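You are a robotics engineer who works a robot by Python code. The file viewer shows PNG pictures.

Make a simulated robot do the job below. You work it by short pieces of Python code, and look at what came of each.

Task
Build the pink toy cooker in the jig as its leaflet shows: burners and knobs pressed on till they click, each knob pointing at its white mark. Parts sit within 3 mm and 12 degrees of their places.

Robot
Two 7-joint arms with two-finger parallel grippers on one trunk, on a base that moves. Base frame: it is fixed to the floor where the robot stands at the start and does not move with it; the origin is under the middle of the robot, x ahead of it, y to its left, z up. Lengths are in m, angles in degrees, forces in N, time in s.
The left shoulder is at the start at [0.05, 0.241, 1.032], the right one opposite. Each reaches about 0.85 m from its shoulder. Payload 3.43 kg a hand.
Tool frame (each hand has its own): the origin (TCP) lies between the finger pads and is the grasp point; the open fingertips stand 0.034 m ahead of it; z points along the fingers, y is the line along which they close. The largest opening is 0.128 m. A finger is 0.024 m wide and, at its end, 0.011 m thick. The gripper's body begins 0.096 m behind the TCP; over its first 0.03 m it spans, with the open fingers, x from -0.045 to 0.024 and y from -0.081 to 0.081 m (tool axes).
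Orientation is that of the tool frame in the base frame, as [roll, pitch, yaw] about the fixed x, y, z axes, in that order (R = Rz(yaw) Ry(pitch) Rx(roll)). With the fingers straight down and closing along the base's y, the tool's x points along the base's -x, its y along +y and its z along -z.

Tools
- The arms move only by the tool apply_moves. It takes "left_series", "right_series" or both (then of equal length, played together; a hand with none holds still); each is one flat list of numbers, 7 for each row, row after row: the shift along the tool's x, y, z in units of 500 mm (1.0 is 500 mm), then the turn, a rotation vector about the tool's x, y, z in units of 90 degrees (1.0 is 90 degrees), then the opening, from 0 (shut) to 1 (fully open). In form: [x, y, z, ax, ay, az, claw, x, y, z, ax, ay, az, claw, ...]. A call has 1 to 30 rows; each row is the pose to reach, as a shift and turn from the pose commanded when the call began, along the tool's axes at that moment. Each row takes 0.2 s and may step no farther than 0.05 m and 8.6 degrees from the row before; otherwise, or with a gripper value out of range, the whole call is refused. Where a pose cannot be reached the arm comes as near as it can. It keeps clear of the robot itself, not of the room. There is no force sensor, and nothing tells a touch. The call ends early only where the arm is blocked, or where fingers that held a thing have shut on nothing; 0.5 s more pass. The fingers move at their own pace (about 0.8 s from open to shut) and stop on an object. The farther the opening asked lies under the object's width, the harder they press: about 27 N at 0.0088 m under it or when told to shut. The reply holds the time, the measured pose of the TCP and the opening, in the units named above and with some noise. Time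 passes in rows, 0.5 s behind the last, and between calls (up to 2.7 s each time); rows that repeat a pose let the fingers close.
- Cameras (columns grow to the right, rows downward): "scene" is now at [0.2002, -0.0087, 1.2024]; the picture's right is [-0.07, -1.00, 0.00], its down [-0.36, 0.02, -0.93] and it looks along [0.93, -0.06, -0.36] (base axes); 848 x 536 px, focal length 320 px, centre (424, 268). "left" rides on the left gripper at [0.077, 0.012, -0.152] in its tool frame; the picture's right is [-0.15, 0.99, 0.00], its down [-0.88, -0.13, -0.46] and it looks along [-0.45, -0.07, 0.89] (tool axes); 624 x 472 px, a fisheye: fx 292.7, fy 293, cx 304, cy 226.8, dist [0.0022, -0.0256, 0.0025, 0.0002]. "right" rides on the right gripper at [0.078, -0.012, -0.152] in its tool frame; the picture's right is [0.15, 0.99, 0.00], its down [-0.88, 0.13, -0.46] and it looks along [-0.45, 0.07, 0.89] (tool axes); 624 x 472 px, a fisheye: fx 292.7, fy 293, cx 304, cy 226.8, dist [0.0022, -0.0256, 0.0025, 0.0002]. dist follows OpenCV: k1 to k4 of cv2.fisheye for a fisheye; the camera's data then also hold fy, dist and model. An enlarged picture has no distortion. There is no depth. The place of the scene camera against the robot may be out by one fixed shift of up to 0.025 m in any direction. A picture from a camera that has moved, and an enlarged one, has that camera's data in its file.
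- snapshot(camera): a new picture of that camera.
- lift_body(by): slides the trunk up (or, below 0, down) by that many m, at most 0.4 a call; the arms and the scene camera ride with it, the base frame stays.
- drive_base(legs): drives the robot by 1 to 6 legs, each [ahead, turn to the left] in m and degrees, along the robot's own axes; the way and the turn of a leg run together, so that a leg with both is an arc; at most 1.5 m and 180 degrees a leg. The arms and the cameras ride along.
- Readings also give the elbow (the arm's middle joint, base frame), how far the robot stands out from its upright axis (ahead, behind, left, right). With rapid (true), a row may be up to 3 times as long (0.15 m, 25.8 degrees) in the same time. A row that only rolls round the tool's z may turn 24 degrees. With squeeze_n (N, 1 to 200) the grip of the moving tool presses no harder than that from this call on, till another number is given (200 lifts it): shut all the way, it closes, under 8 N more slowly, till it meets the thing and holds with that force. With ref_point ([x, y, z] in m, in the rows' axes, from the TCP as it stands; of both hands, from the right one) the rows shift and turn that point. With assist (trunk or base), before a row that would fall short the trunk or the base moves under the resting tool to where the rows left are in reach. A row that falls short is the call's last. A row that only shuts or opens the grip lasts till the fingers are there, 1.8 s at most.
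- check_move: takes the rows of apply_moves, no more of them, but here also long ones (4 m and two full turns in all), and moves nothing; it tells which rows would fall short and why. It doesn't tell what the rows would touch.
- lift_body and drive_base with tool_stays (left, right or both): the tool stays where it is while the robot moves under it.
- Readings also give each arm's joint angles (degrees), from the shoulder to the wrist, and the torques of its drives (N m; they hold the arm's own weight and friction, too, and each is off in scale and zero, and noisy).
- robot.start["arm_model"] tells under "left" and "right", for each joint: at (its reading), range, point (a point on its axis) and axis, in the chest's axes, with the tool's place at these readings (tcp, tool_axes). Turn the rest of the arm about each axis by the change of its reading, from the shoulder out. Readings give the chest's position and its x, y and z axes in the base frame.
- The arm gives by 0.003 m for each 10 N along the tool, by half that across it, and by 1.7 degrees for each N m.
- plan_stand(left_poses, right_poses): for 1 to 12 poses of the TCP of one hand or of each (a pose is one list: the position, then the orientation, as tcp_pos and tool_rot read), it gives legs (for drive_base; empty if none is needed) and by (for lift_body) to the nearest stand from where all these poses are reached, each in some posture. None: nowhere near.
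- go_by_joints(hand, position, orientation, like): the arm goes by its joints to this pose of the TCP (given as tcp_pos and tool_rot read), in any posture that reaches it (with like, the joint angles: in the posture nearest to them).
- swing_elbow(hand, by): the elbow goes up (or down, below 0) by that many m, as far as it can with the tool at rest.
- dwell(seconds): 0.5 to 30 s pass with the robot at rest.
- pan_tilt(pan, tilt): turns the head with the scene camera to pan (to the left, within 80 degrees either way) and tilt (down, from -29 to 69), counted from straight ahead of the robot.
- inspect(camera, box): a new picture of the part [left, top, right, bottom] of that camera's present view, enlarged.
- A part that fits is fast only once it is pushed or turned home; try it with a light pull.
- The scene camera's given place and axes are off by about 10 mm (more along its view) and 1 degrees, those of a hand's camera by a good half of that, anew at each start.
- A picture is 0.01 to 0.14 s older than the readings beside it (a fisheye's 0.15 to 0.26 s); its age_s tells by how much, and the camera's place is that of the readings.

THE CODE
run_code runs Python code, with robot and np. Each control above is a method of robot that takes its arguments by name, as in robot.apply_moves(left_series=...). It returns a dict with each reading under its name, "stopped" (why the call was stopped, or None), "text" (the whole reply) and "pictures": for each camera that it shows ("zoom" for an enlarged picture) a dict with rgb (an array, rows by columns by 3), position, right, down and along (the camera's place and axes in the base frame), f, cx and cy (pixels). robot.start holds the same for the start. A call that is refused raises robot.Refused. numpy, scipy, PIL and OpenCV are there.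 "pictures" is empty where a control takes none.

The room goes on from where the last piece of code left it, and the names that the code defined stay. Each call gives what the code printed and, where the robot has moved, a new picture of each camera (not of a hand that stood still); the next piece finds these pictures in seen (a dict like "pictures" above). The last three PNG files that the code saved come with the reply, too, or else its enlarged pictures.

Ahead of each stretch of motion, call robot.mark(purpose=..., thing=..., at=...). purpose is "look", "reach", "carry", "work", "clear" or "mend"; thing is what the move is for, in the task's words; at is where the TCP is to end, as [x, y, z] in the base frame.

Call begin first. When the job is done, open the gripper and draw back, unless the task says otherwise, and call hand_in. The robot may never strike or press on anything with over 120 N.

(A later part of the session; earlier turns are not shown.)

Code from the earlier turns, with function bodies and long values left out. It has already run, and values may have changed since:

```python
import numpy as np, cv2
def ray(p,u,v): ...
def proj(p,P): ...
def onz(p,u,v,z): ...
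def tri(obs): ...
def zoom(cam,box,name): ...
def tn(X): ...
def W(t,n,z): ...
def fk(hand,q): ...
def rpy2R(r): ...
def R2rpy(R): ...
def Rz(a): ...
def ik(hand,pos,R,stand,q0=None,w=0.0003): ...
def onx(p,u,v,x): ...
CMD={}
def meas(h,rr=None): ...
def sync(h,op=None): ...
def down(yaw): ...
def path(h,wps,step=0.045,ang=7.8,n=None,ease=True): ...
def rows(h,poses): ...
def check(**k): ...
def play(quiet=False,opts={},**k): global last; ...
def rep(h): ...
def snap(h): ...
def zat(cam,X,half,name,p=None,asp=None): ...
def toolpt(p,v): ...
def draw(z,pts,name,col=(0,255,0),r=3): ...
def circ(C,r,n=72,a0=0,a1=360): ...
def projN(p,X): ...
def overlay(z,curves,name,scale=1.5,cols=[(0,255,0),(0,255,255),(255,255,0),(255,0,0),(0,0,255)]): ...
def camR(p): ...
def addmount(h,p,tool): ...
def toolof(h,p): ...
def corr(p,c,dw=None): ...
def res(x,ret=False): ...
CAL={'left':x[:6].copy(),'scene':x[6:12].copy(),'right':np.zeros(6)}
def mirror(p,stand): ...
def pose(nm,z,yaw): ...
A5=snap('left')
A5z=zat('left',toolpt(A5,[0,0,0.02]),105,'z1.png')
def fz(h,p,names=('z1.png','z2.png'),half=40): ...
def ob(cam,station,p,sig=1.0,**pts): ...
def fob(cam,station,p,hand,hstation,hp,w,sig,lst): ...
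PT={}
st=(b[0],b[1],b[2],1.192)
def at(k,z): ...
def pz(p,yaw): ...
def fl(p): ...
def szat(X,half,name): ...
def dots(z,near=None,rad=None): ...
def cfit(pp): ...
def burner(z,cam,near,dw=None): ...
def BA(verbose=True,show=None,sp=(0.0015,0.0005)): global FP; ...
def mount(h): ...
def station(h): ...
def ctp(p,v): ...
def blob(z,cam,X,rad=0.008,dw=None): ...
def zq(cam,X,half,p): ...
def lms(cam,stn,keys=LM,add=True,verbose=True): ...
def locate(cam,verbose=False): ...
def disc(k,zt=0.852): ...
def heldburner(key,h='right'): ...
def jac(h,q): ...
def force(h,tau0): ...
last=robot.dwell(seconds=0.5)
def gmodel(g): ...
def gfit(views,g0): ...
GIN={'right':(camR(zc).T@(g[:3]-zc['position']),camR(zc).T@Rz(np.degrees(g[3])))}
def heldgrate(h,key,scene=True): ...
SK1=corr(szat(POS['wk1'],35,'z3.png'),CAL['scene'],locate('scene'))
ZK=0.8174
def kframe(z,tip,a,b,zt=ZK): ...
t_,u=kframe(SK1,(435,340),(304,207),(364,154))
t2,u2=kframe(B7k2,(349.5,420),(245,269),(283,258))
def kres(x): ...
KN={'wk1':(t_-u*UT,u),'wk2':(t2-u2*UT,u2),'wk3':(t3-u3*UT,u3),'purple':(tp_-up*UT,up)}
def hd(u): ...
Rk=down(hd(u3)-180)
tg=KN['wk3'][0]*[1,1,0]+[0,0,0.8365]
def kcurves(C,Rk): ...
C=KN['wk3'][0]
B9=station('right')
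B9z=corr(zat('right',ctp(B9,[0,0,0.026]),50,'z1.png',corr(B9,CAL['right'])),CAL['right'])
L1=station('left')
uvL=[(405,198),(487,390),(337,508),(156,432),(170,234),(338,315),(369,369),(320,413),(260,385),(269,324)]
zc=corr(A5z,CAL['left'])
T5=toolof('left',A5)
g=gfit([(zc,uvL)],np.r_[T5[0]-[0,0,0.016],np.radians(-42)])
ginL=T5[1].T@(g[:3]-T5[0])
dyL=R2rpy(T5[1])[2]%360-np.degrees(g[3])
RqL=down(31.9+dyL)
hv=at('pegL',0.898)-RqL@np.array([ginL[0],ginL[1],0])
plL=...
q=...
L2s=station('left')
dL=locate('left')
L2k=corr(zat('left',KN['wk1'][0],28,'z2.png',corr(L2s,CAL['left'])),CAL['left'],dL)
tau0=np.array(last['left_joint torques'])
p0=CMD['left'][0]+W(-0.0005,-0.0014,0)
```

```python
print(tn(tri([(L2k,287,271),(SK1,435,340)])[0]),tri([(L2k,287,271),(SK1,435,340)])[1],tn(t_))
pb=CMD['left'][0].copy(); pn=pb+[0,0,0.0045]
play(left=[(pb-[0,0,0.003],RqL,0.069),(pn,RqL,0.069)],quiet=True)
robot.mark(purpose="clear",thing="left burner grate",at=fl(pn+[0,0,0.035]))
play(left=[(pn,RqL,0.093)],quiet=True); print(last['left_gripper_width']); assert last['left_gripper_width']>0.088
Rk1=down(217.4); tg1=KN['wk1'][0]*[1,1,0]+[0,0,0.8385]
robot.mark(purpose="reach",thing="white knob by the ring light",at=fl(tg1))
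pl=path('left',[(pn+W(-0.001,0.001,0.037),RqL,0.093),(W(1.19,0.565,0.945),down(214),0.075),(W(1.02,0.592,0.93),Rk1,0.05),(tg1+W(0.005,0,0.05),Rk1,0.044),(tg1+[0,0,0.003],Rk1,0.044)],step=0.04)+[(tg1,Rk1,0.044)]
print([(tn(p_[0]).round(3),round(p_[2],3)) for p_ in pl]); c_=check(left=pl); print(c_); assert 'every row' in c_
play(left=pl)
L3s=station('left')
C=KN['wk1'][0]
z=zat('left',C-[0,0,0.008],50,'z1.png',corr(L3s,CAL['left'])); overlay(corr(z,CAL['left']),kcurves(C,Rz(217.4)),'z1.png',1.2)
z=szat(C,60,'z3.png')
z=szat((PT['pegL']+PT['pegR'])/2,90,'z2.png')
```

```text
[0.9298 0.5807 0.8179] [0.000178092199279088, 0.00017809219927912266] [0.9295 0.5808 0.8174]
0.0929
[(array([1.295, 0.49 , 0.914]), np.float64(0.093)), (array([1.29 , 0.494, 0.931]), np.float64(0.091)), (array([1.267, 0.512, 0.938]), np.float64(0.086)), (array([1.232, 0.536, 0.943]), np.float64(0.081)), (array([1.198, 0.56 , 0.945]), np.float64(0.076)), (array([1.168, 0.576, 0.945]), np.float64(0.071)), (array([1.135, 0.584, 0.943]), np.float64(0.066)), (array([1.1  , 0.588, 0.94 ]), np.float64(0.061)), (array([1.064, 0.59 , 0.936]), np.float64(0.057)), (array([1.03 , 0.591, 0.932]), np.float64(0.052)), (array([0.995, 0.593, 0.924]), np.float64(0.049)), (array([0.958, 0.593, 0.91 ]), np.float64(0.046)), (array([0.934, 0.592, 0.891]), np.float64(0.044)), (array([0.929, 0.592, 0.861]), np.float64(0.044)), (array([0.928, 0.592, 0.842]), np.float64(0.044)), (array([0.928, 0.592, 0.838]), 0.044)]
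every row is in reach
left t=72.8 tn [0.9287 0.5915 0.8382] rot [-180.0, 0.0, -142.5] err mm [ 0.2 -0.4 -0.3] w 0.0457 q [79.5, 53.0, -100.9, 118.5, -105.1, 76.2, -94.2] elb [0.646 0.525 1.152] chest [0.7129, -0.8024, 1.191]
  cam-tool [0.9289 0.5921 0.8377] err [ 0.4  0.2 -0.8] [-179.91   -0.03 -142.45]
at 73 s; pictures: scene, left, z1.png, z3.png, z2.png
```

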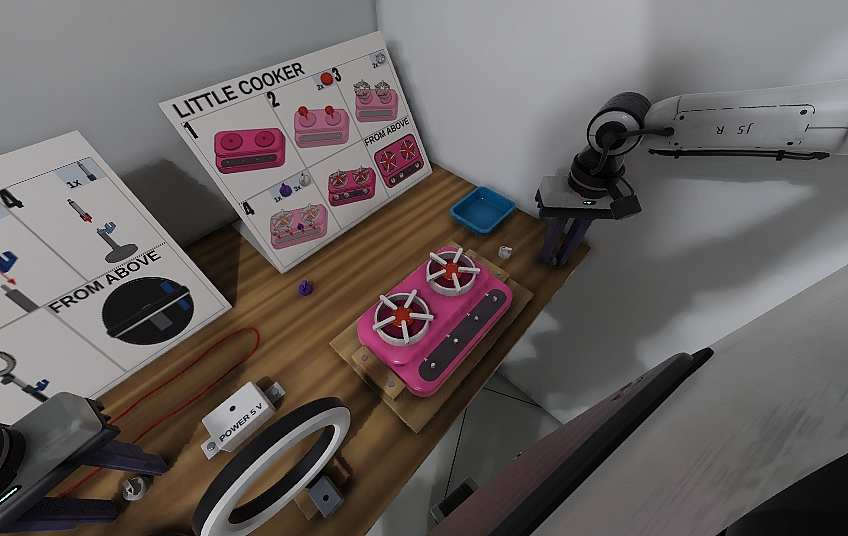

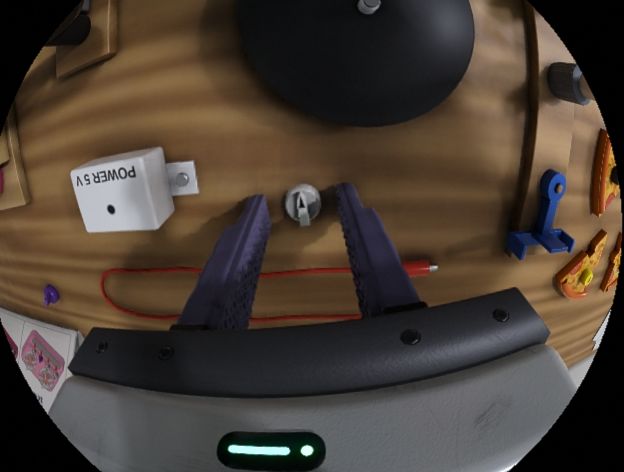

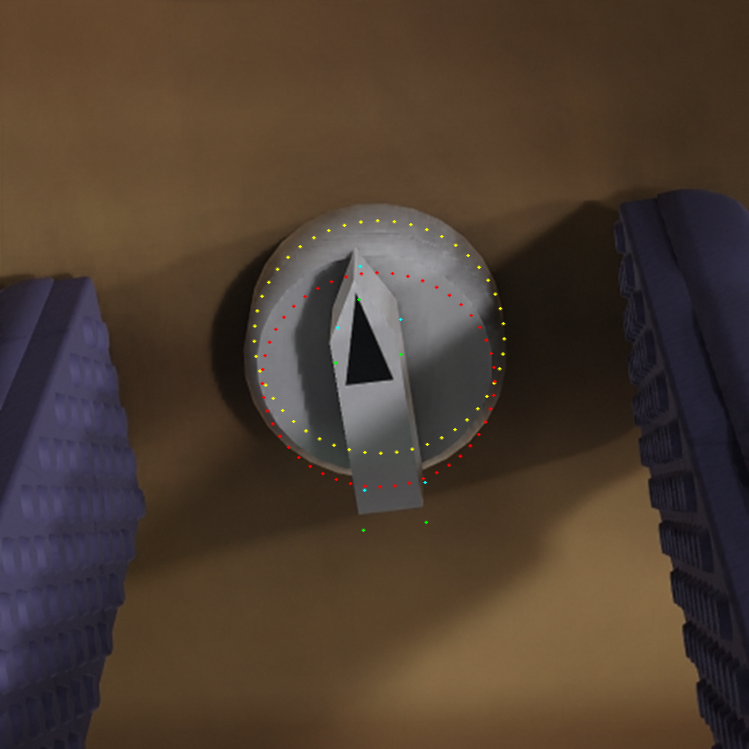

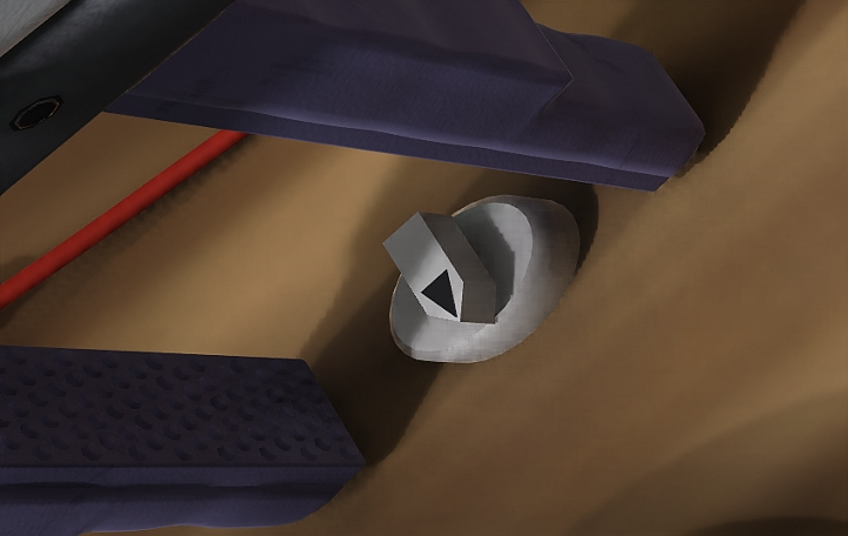

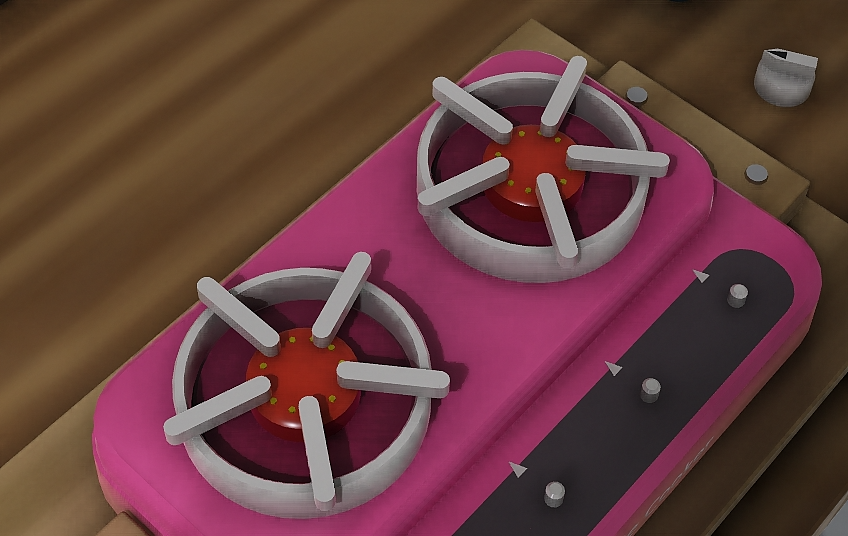

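```python
tg1=tg1+W(0,-0.001,-0.001)
play(left=[(tg1,Rk1,0.014),(tg1,Rk1,0.014)])
L4=station('left')
L4z=corr(zat('left',ctp(L4,[0,0,0.026]),50,'z2.png',corr(L4,CAL['left'])),CAL['left'])
KM=np.array([[11.1,0,0],[-10.45,2.8,0],[-10.45,-2.8,0],[1.7,2.1,0],[1.7,-2.1,0]])/1000
def kfit(zc,uv,zt=ZK):
    pp=np.array([onz(zc,*a,zt) for a in uv]); mid=(pp[1]+pp[2])/2; uu=(pp[0]-mid)/np.linalg.norm(pp[0]-mid)
    C=((pp[0]-uu*0.0111)+(mid+uu*0.01045))/2
    print('  knob',tn(C),'heading %.1f len %.4f'%(hd(uu),np.linalg.norm(pp[0]-mid))); return C,Rz(hd(uu))
KIN={}
def setk(h,zc,stn,uv,zt=ZK):
    C,Rk_=kfit(zc,uv,zt); KIN[h]=(camR(zc).T@(C-zc['position']),camR(zc).T@Rk_)
    kin=stn['ctool'][1].T@(C-stn['ctool'][0]); dy=(R2rpy(stn['ctool'][1])[2]-hd(Rk_[:,0]))%360; print('  in tool',kin,dy); return kin,dy
kin,dy=setk('right',B9z,B9,[(297,437),(302,258),(353,265)])
Rs=down(31.9+dy); hv=at('s4',0.885)-Rs@np.array([kin[0],kin[1],0])
robot.mark(purpose="carry",thing="white knob, to the fourth shaft",at=fl(hv-[0,0,0.012]))
pl=path('right',[(CMD['right'][0]+W(-0.004,0,0.045),down(168)),(W(1.52,0.408,0.912),down(192)),(hv+W(0.006,0,0.02),Rs),(hv+[0,0,0.002],Rs)],step=0.04)+[(hv,Rs,0.014)]
print([tn(p_[0]).round(3) for p_ in pl]); c_=check(right=pl); print(c_); assert 'every row' in c_
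play(right=pl)
def heldknob(h,key,scene=True):
    global KZ,KS_
    p=station(h); dr=locate(h); pc=corr(p,CAL[h],dr); Rc=camR(pc)
    top=pc['position']+Rc@KIN[h][0]; Rk_=Rc@KIN[h][1]; bot=top-Rk_[:,2]*0.018
    print('knob top',tn(top),'bottom off seat mm',(tn(bot-at(key,0.8365))*1000).round(2),'rpy',R2rpy(Rk_).round(2))
    cv_=kcurves(top,Rk_)+[circ(PT[key],0.0033,16)]
    zr=zat(h,top-[0,0,0.012],45,'z1.png',pc); KZ=corr(zr,CAL[h],dr); overlay(KZ,cv_,'z1.png',1.5)
    if scene:
        ds=locate('scene'); zs=szat(top-[0,0,0.012],32,'z3.png'); KS_=corr(zs,CAL['scene'],ds); overlay(KS_,cv_,'z3.png',1.0)
    return bot
Y=heldknob('right','s4')
```

```text
left t=73.8 tn [0.9284 0.5918 0.837 ] rot [-179.9, 0.0, -142.5] err mm [-0.1  0.9 -0.5] w 0.0215 q [79.3, 53.1, -100.9, 118.7, -105.4, 76.1, -94.0] elb [0.643 0.526 1.148] chest [0.7129, -0.8024, 1.191]
  cam-tool [0.9291 0.5902 0.8368] err [ 0.6 -0.7 -0.7] [-179.82   -0.01 -142.48]
  knob [1.603  0.3973 0.8174] heading 342.0 len 0.0218
  in tool [-0.     -0.0002  0.0179] 179.83474365443166
[array([1.6  , 0.398, 0.865]), array([1.592, 0.398, 0.89 ]), array([1.569, 0.401, 0.903]), array([1.537, 0.406, 0.911]), array([1.504, 0.41 , 0.912]), array([1.465, 0.416, 0.91 ]), array([1.434, 0.419, 0.905]), array([1.428, 0.419, 0.887]), array([1.428, 0.419, 0.885])]
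every row is in reach
right t=75.9 tn [1.4249 0.4181 0.8837] rot [179.9, 0.2, -148.2] err mm [-2.8 -1.1 -1.3] w 0.0217 q [100.7, 77.2, -117.9, 133.0, -100.3, 75.5, -135.6] elb [1.615 0.198 1.2  ] chest [0.7123, -0.8041, 1.1916]
  cam-tool [1.4253 0.4195 0.8839] err [-2.5  0.3 -1.1] [ 179.73   -0.   -148.28]
  locate right ['mc1', 'mc2', 'mc3', 'cLf', 'cRf', 'cRb'] [-1.7 -0.9  1.9  0.6  1.   0.5] [0.3 0.9 1.  1.8 0.9 0.8]
knob top [1.425  0.4204 0.8664] bottom off seat mm [-3.04  1.25 11.93] rpy [ 0.36 -0.08 32.  ]
  locate scene ['mc1', 'mc2', 'mc3', 'cLf', 'cLb'] [-0.2  0.1  0.6  0.1 -0.  -0.2] [0.5 0.2 0.1 0.2 0.3]
at 76 s; pictures: scene, right, left, z2.png, z1.png, z3.png
```

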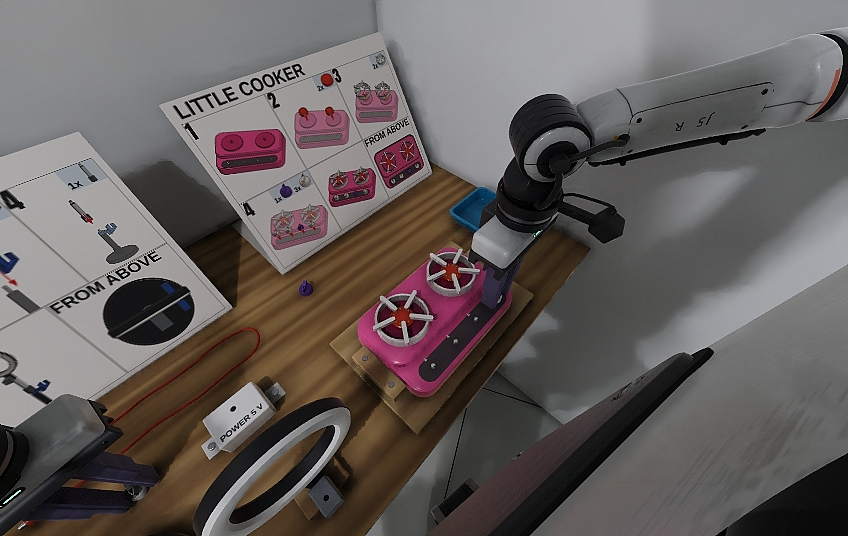

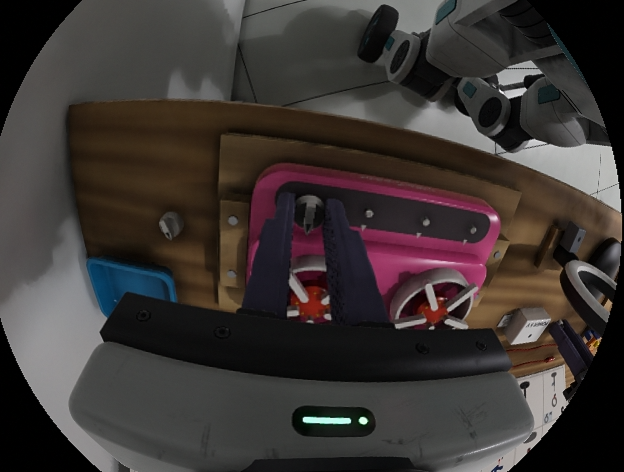

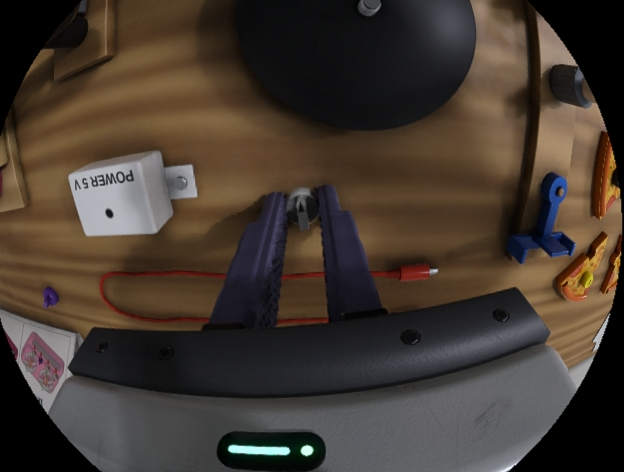

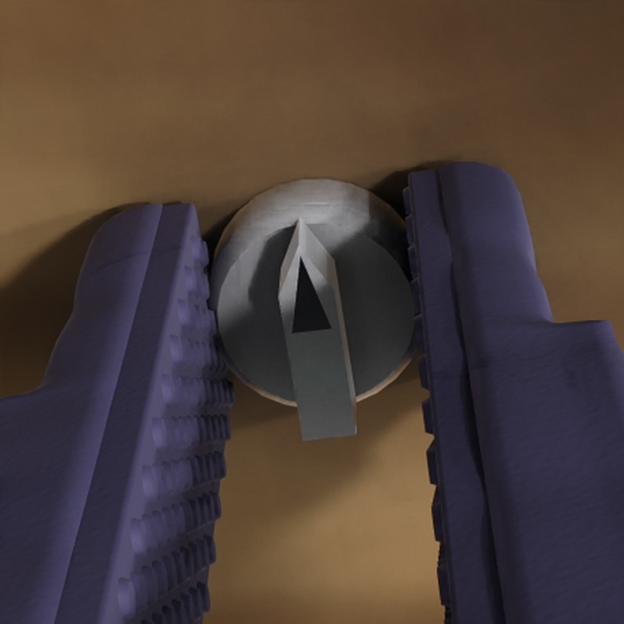

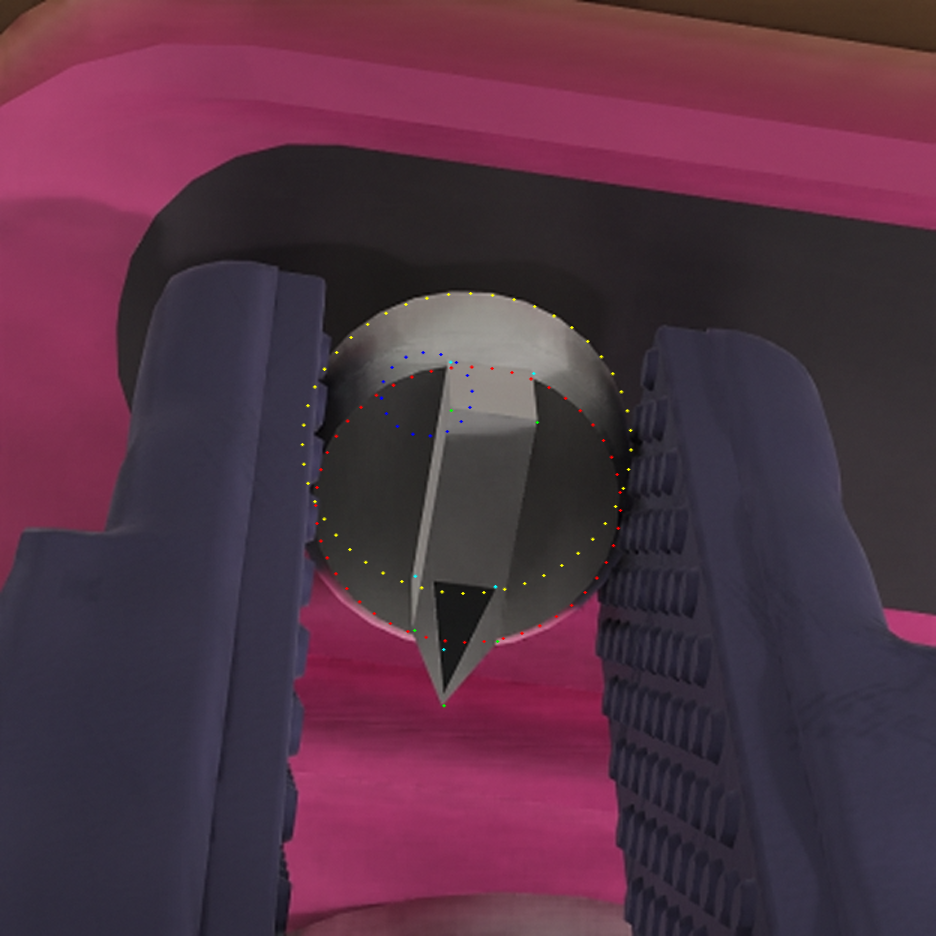

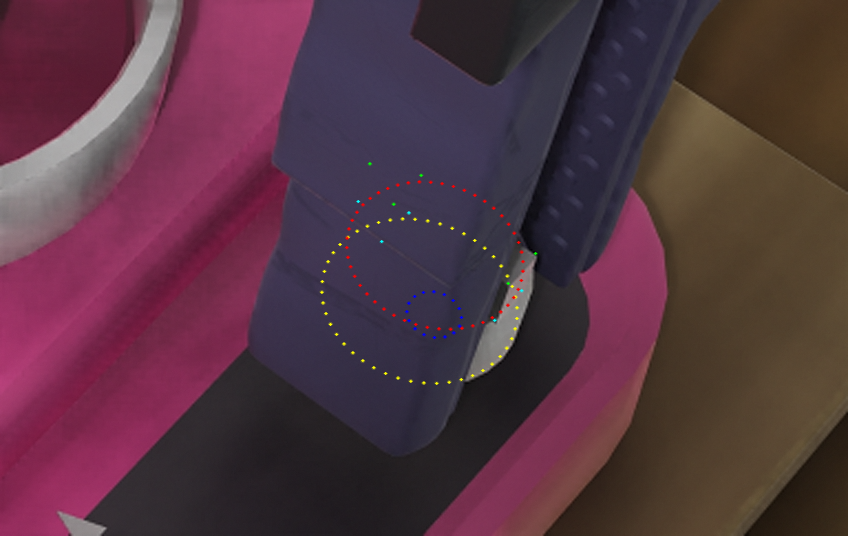

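```python
print(last['stands out'])
def centre(h,key,Y,gap=0.002):
    global tau0
    off=Y-at(key,0.8365); R_=CMD[h][1]; o=CMD[h][2]
    p0=CMD[h][0]-off*[0.95,0.95,0]-[0,0,max(0,off[2]-0.0064-gap)]
    play(**{h:[(p0+[0,0,0.0007],R_,o),(p0,R_,o)]})
    tau0=np.array(last[h+'_joint torques'])
    return heldknob(h,key)
def press(h,key,Y,name,extra=0.0066):
    off=Y-at(key,0.8365); R_=CMD[h][1]; o=CMD[h][2]; dz=off[2]
    p0=CMD[h][0]-off*[0.8,0.8,0]
    robot.mark(purpose="work",thing=name,at=fl(p0-[0,0,dz]))
    play(**{h:[(p0-[0,0,d],R_,o) for d in (dz-0.007,dz-0.004,dz-0.0005,dz+0.003,dz+extra)]})
    force(h,tau0)
    return heldknob(h,key)
Y=centre('right','s4',Y)
if np.linalg.norm((Y-PT['s4'])[:2])<0.001: Y=press('right','s4',Y,"white knob, pressed on the fourth shaft")
```

```text
[0.422, 0.28, 0.54, 0.605]
right t=76.7 tn [1.4299 0.4175 0.881 ] rot [180.0, 0.1, -148.2] err mm [-0.8 -0.5 -0.5] w 0.0217 q [100.2, 77.9, -118.1, 132.6, -100.9, 75.2, -136.5] elb [1.616 0.194 1.198] chest [0.7124, -0.8041, 1.1916]
  cam-tool [1.429  0.4184 0.8798] err [-1.6  0.4 -1.7] [ 179.8     0.01 -148.31]
  locate right ['mc1', 'mc2', 'mc3', 'cLf', 'cRf', 'cRb'] [-0.4  0.4 -0.4  1.2 -0.2  0.3] [0.5 0.4 0.7 1.  0.6 1. ]
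knob top [1.43   0.4192 0.8622] bottom off seat mm [ 1.98 -0.03  7.65] rpy [ 0.39 -0.07 31.83]
  locate scene ['mc1', 'mc2', 'mc3', 'cLf', 'cLb'] [-0.1  0.1  0.6  0.1  0.  -0.3] [0.4 0.1 0.1 0.1 0.3]
at 77 s; pictures: scene, right, z1.png, z3.png
```

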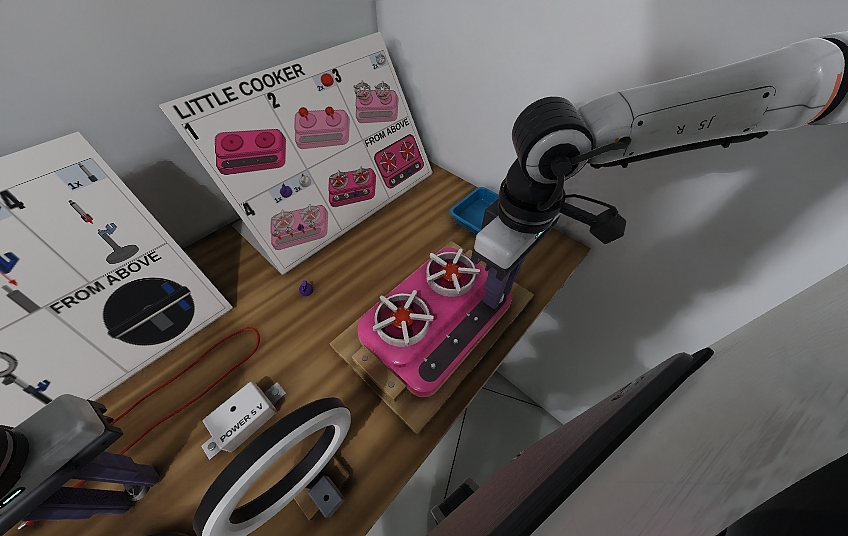

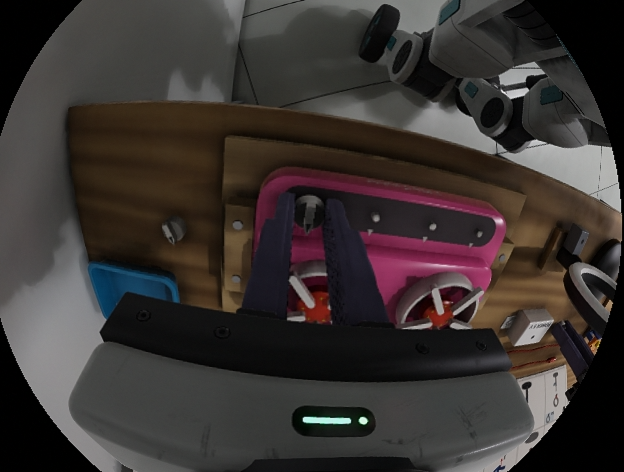

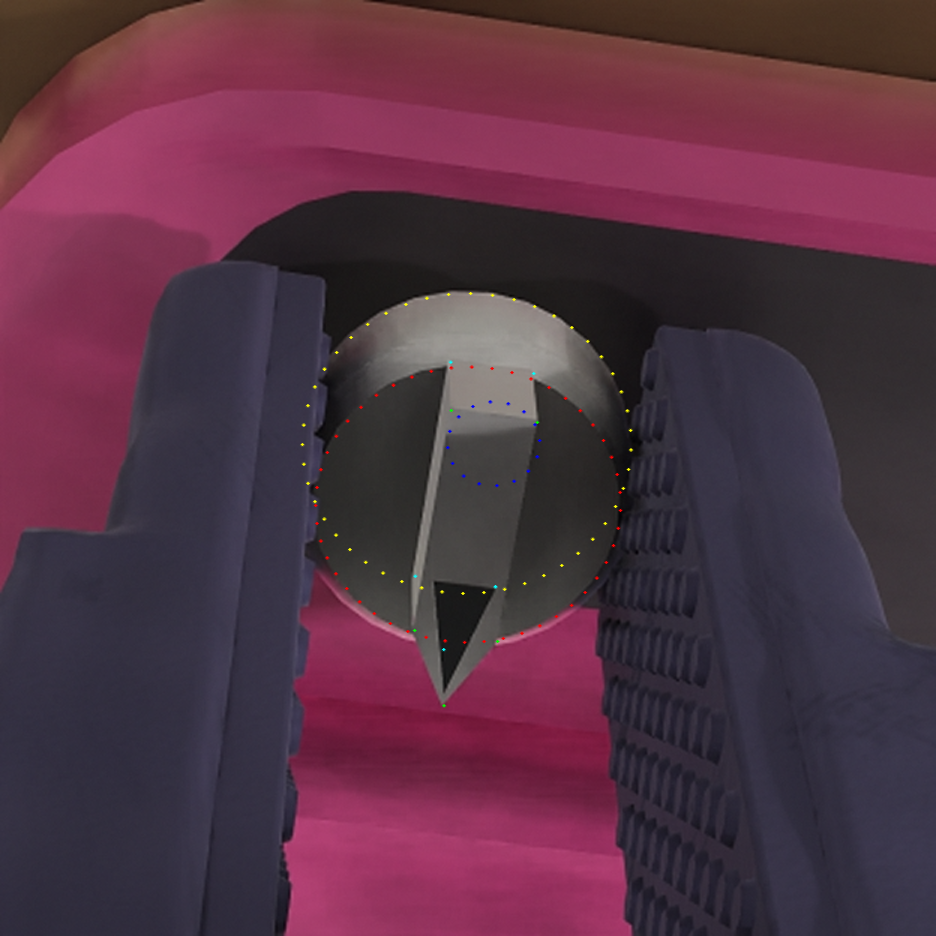

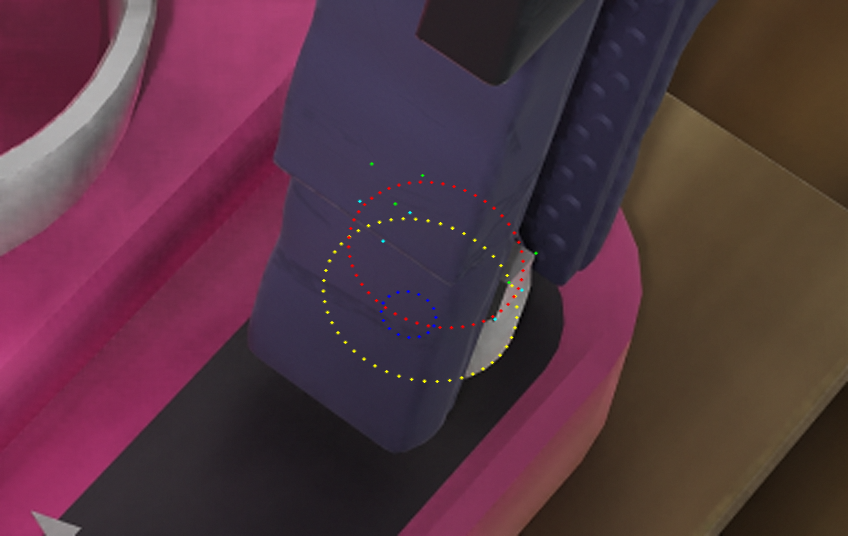

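```python
def centre(h,key,Y,gap=0.0015,gain=0.65):
    global tau0
    off=Y-at(key,0.8365); R_=CMD[h][1]; o=CMD[h][2]; dz=max(0,off[2]-0.0064-gap)*0.85
    p0=CMD[h][0]-off*[gain,gain,0]-[0,0,dz]
    play(**{h:([(p0+[0,0,0.0005],R_,o)] if dz>0.001 else [])+[(p0,R_,o)]})
    tau0=np.array(last[h+'_joint torques'])
    return heldknob(h,key)
def press(h,key,Y,name,extra=0.0066):
    off=Y-at(key,0.8365); R_=CMD[h][1]; o=CMD[h][2]; dz=off[2]
    p0=CMD[h][0]-off*[0.6,0.6,0]
    robot.mark(purpose="work",thing=name,at=fl(p0-[0,0,dz]))
    play(**{h:[(p0-[0,0,d],R_,o) for d in (max(0.0005,dz-0.007),dz-0.004,dz-0.0005,dz+0.003,dz+extra)]})
    force(h,tau0)
    return heldknob(h,key)
Y=centre('right','s4',Y,gain=0.6)
if np.linalg.norm((Y-PT['s4'])[:2])<0.0009: Y=press('right','s4',Y,"white knob, pressed on the fourth shaft")
```

```text
right t=77.0 tn [1.4298 0.4174 0.881 ] rot [180.0, 0.1, -148.2] err mm [ 0.4 -0.6 -0.5] w 0.0217 q [100.2, 77.9, -118.1, 132.6, -100.9, 75.2, -136.5] elb [1.616 0.194 1.198] chest [0.7124, -0.8041, 1.1916]
  cam-tool [1.429  0.4184 0.8798] err [-0.4  0.3 -1.7] [ 179.79    0.01 -148.3 ]
  locate right ['mc1', 'mc2', 'mc3', 'cLf', 'cRf', 'cRb'] [-1.1  0.3 -0.6  1.   0.1 -0.5] [0.3 0.6 0.7 1.1 0.5 0.9]
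knob top [1.4298 0.4192 0.8613] bottom off seat mm [ 1.77 -0.04  6.79] rpy [ 0.36 -0.06 31.83]
  locate scene ['mc1', 'mc2', 'mc3', 'cLf', 'cLb'] [-0.2  0.2  0.6  0.   0.  -0.3] [0.4 0.1 0.1 0.1 0.3]
at 77 s; pictures: scene, z1.png, z3.png
```

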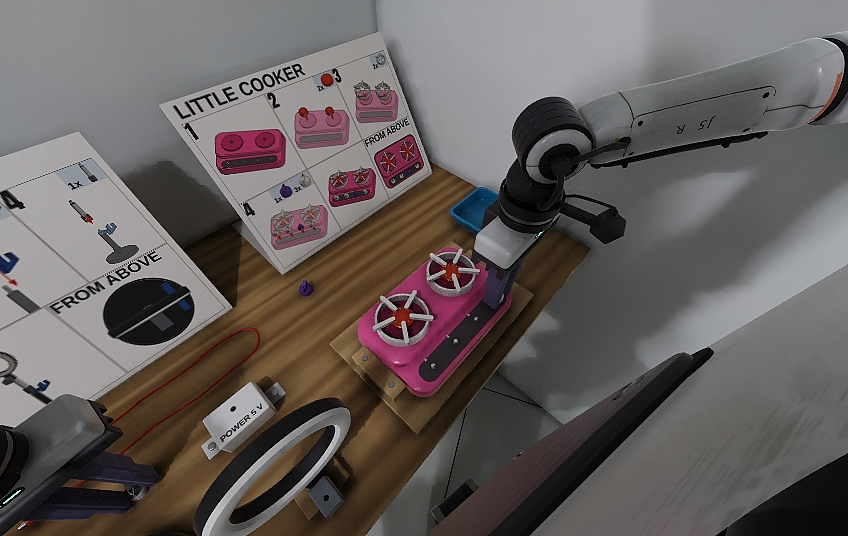

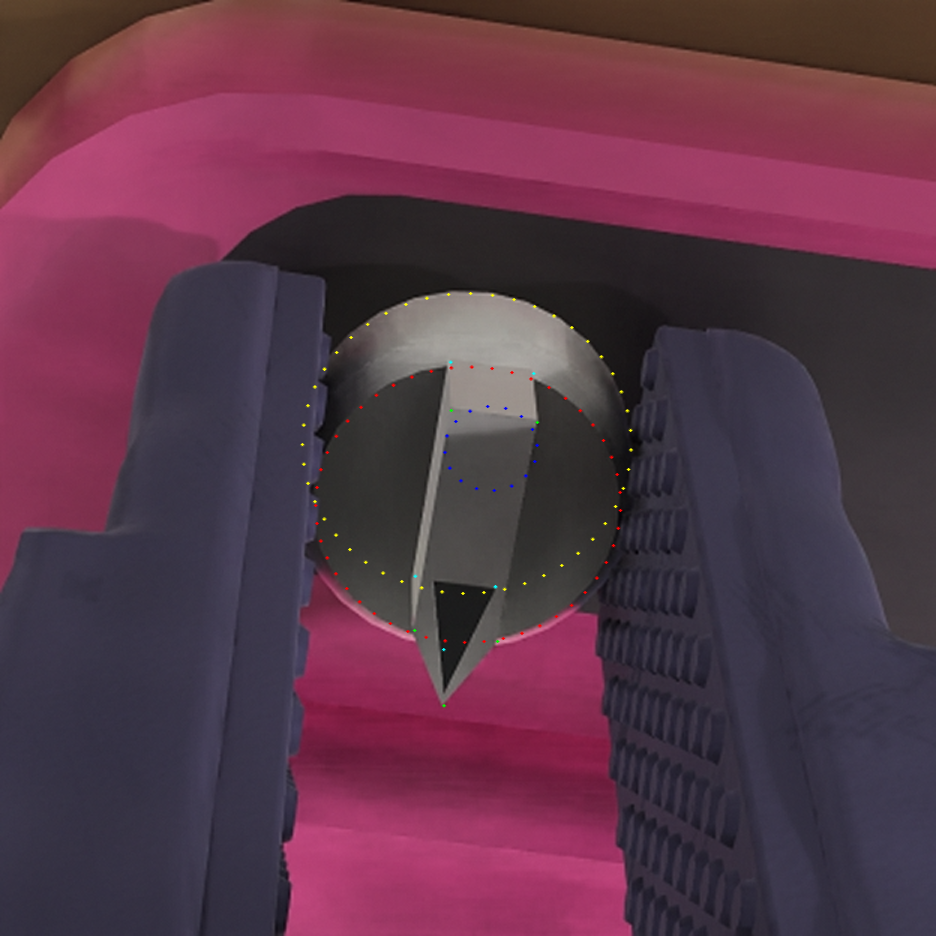

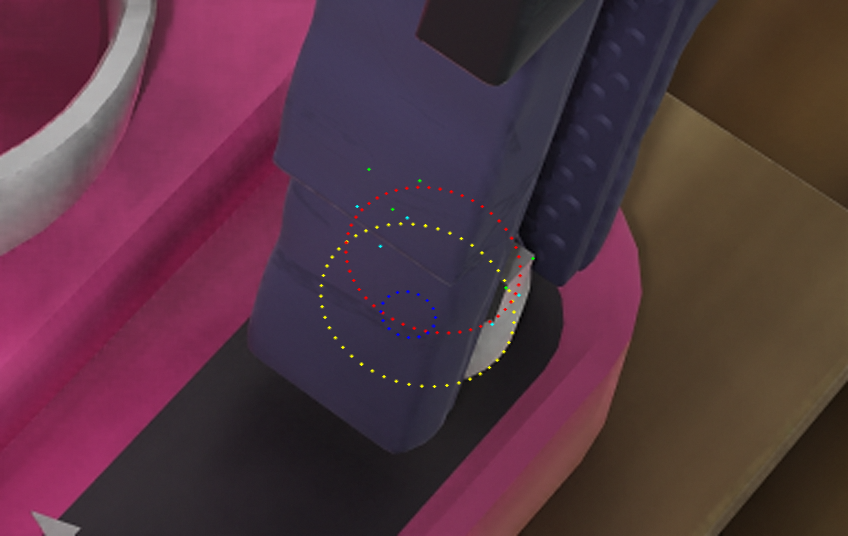

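```python
last=robot.dwell(seconds=0.5); rep('right'); tau0=np.array(last['right_joint torques'])
Y=heldknob('right','s4')
if np.linalg.norm((Y-PT['s4'])[:2])<0.001: Y=press('right','s4',Y,"white knob, pressed on the fourth shaft")
```

```text
right t=77.5 tn [1.4298 0.4175 0.8811] rot [180.0, 0.1, -148.2] err mm [ 0.3 -0.5 -0.4] w 0.0217 q [100.2, 77.9, -118.1, 132.6, -100.9, 75.2, -136.5] elb [1.616 0.194 1.198] chest [0.7124, -0.8041, 1.1916]
  cam-tool [1.429  0.4184 0.8799] err [-0.4  0.4 -1.6] [ 179.79    0.02 -148.3 ]
  locate right ['mc1', 'mc2', 'mc3', 'cLf', 'cRf', 'cRb'] [-0.8  0.3 -0.3  1.   0.1 -0.5] [0.5 0.4 0.7 1.2 0.7 0.9]
knob top [1.4297 0.4192 0.8614] bottom off seat mm [1.68 0.05 6.92] rpy [ 0.37 -0.07 31.85]
  locate scene ['mc1', 'mc2', 'mc3', 'cLf', 'cLb'] [-0.2  0.2  0.6  0.1  0.  -0.2] [0.5 0.1 0.  0.2 0.3]
at 78 s; pictures: scene, z1.png, z3.png
```

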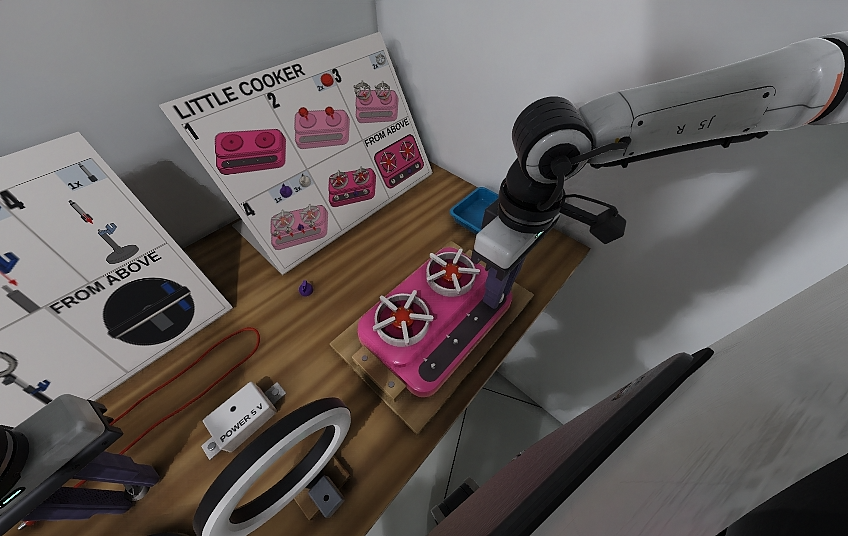

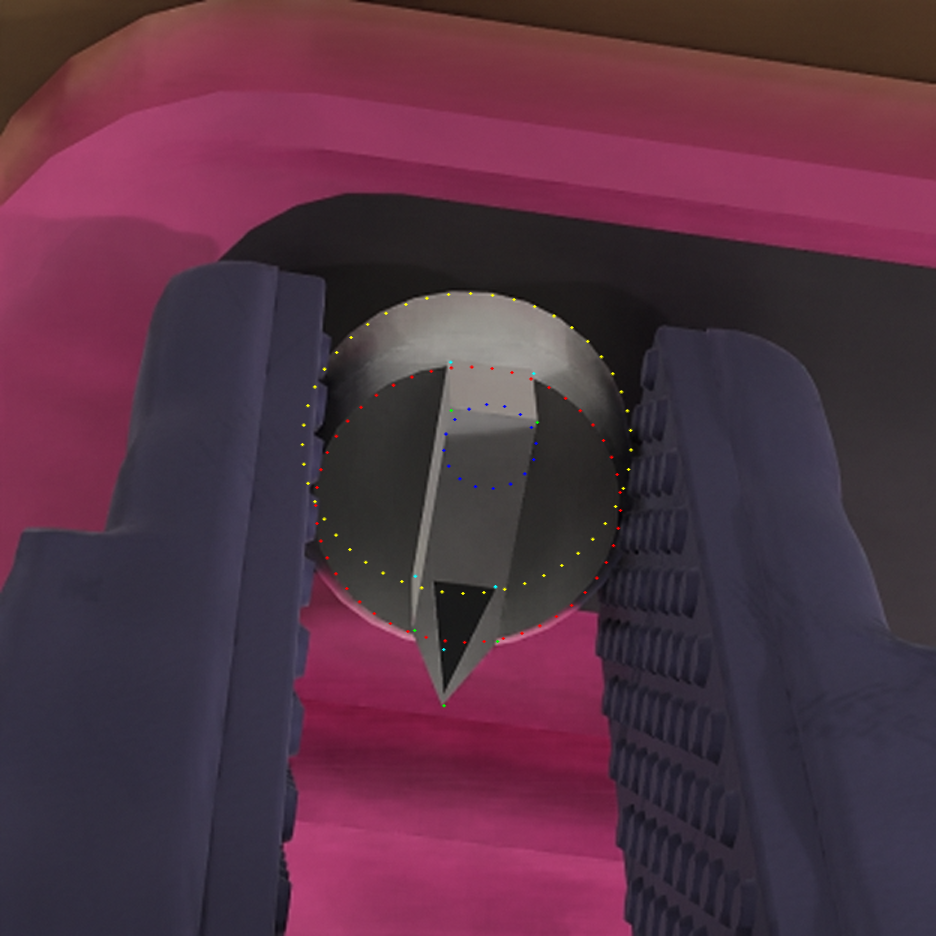

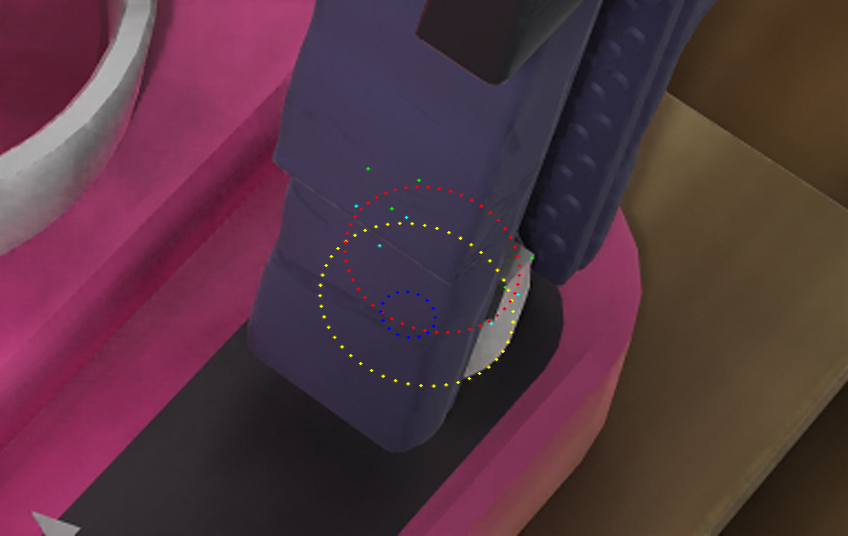

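```python
p0=CMD['right'][0]+W(-0.0016,0,0.0012)
play(right=[(p0+[0,0,0.0008],Rs,0.014),(p0,Rs,0.014)]); tau0=np.array(last['right_joint torques'])
Y=heldknob('right','s4')
if np.linalg.norm((Y-PT['s4'])[:2])<0.001: Y=press('right','s4',Y,"white knob, pressed on the fourth shaft")
```

```text
right t=78.1 tn [1.4282 0.418  0.8827] rot [180.0, 0.2, -148.2] err mm [ 0.3 -0.1  0. ] w 0.0217 q [100.3, 77.7, -117.9, 132.9, -100.7, 75.4, -136.0] elb [1.612 0.195 1.196] chest [0.7124, -0.8041, 1.1916]
  cam-tool [1.4284 0.4183 0.8829] err [0.5 0.3 0.2] [ 179.79    0.02 -148.31]
  locate right ['mc1', 'mc2', 'mc3', 'cLf', 'cRf', 'cRb'] [-1.4  0.2 -0.   0.4  1.  -2.1] [0.3 0.5 1.1 1.1 0.7 0.9]
knob top [1.428  0.4191 0.8629] bottom off seat mm [-0.04 -0.14  8.37] rpy [ 0.35 -0.06 31.85]
  locate scene ['mc1', 'mc2', 'mc3', 'cLf', 'cLb'] [-0.2  0.2  0.6  0.   0.  -0.2] [0.4 0.1 0.1 0.1 0.3]
right t=79.5 tn [1.4286 0.4167 0.8739] rot [-179.8, 0.3, -148.4] err mm [ 0.7 -1.4  6.2] w 0.0217 q [98.7, 77.1, -118.4, 132.5, -102.6, 74.1, -135.5] elb [1.614 0.197 1.195] chest [0.7106, -0.8025, 1.1922]
  dtau [-2.82  0.43 -3.52  0.36  0.24 -0.66  0.02] force by hand (t,n,z) [ -2.9   0.9 -14.5]
  cam-tool [1.4294 0.4184 0.873 ] err [1.5 0.3 5.3] [-179.8     0.33 -148.34]
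  locate right ['mc1', 'mc2', 'mc3', 'cLf', 'cRf', 'cRb'] [-0.1  2.1 -0.3  0.   1.9 -0.8] [0.2 1.  1.  1.4 0.6 1.3]
knob top [1.4279 0.4192 0.8542] bottom off seat mm [-0.04  0.08 -0.32] rpy [ 0.05 -0.31 31.81]
  locate scene ['mc1', 'mc2', 'mc3', 'cLf', 'cLb'] [-0.1  0.2  0.6  0.   0.1 -0.3] [0.5 0.1 0.1 0.1 0.3]
at 80 s; pictures: scene, right, z1.png, z3.png
```

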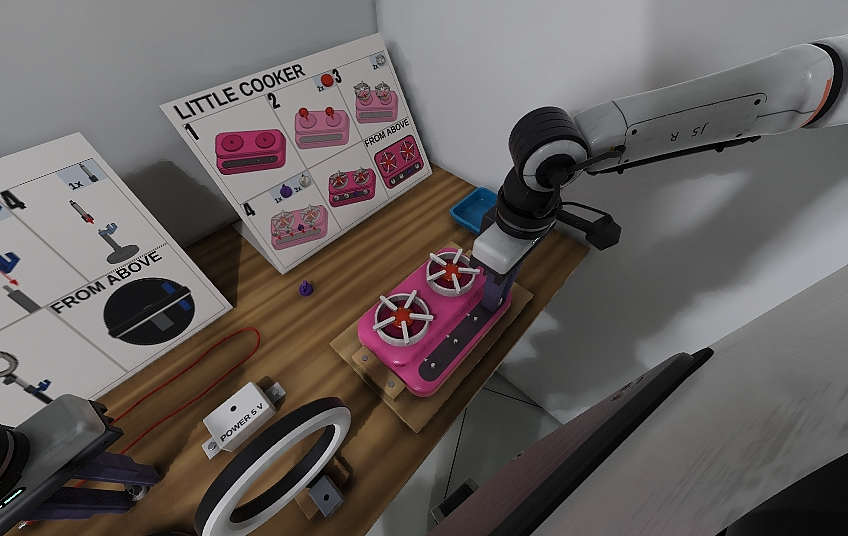

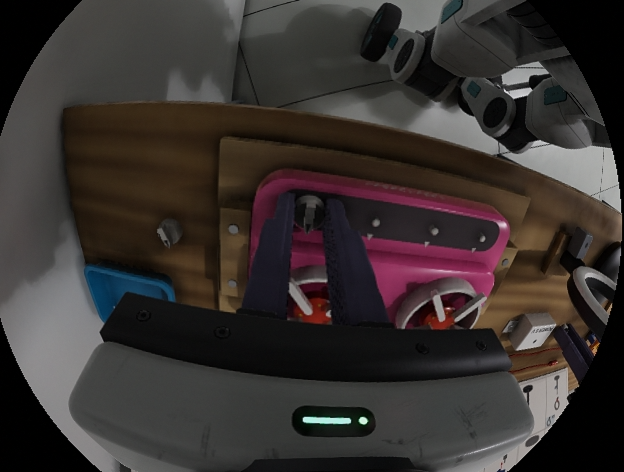

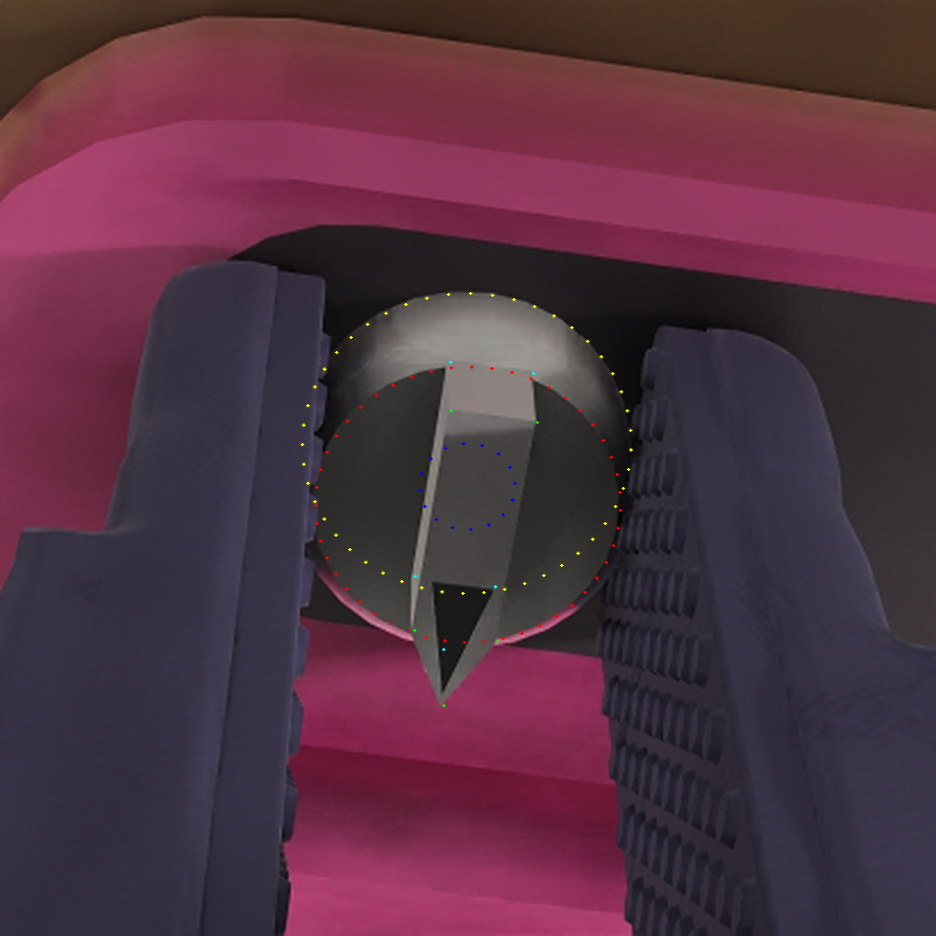

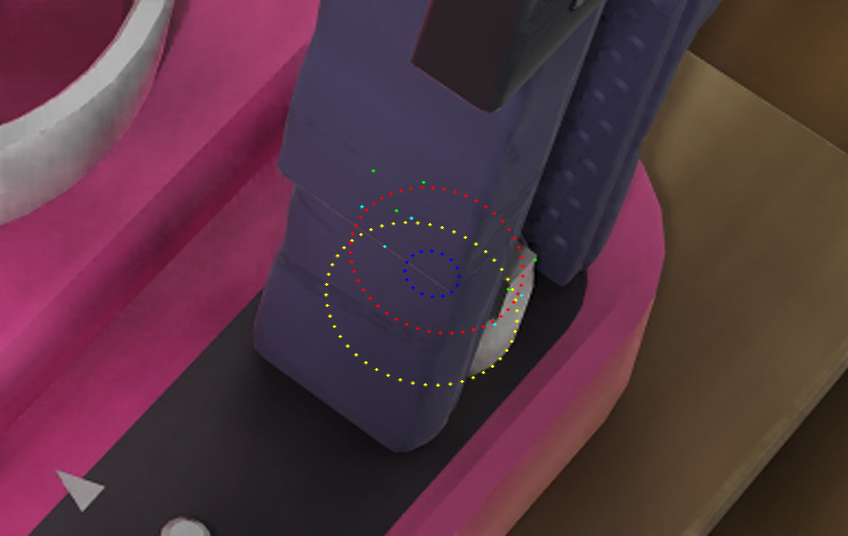

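```python
def pull(h,key,Y,name,up=0.0086):
    global pb
    pb=CMD[h][0].copy(); R_=CMD[h][1]; o=CMD[h][2]; z0=last[h+'_tcp_pos'][2]
    robot.mark(purpose="work",thing=name,at=fl(pb+[0,0,up]))
    play(**{h:[(pb+[0,0,d],R_,o) for d in (up-0.0012,up)]})
    force(h,tau0); Y2=heldknob(h,key); print('moved',tn(Y2-Y)*1000,'tcp rose',round((last[h+'_tcp_pos'][2]-z0)*1000,1)); return Y2
Y=pull('right','s4',Y,"fourth knob, light pull to test the click")
B10=station('right'); d10=locate('right')
B10k=corr(zat('right',KN['wk2'][0],35,'z2.png',corr(B10,CAL['right'])),CAL['right'],d10); overlay(B10k,kcurves(KN['wk2'][0],Rz(hd(u2))),'z2.png',1.2)
```

```text
right t=80.3 tn [1.428  0.4169 0.8771] rot [180.0, 0.2, -148.3] err mm [ 0.1 -1.2  0.8] w 0.0217 q [99.1, 77.5, -117.9, 132.8, -101.9, 74.6, -135.7] elb [1.615 0.194 1.197] chest [0.7127, -0.8029, 1.1932]
  dtau [-0.21  0.96 -0.43  1.47  0.39  0.14  0.06] force by hand (t,n,z) [-1.2 -2.2  1.7]
  cam-tool [1.4285 0.4174 0.8763] err [ 0.7 -0.7 -0. ] [ 179.86    0.17 -148.37]
  locate right ['mc1', 'mc2', 'mc3', 'cLf', 'cRf', 'cRb'] [-1.5  0.1  0.7  0.9  1.8 -4. ] [0.1 0.5 0.9 1.5 0.7 1.1]
knob top [1.4278 0.419  0.8543] bottom off seat mm [-0.26 -0.17 -0.21] rpy [ 0.27 -0.21 31.83]
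  locate scene ['mc1', 'mc2', 'mc3', 'cLf', 'cLb'] [-0.1  0.1  0.6  0.   0.  -0.2] [0.2 0.1 0.2 0.  0.2]
moved [-0.2215 -0.2545  0.1074] tcp rose 3.2
  cam-tool [1.4285 0.4174 0.8763] err [ 0.7 -0.7 -0. ] [ 179.86    0.17 -148.37]
  locate right ['mc1', 'mc2', 'mc3', 'cLf', 'cRf', 'cRb'] [-1.5  0.1  0.7  0.9  1.8 -4. ] [0.2 0.6 0.9 1.5 0.7 1.1]
at 80 s; pictures: scene, right, z1.png, z3.png, z2.png
```

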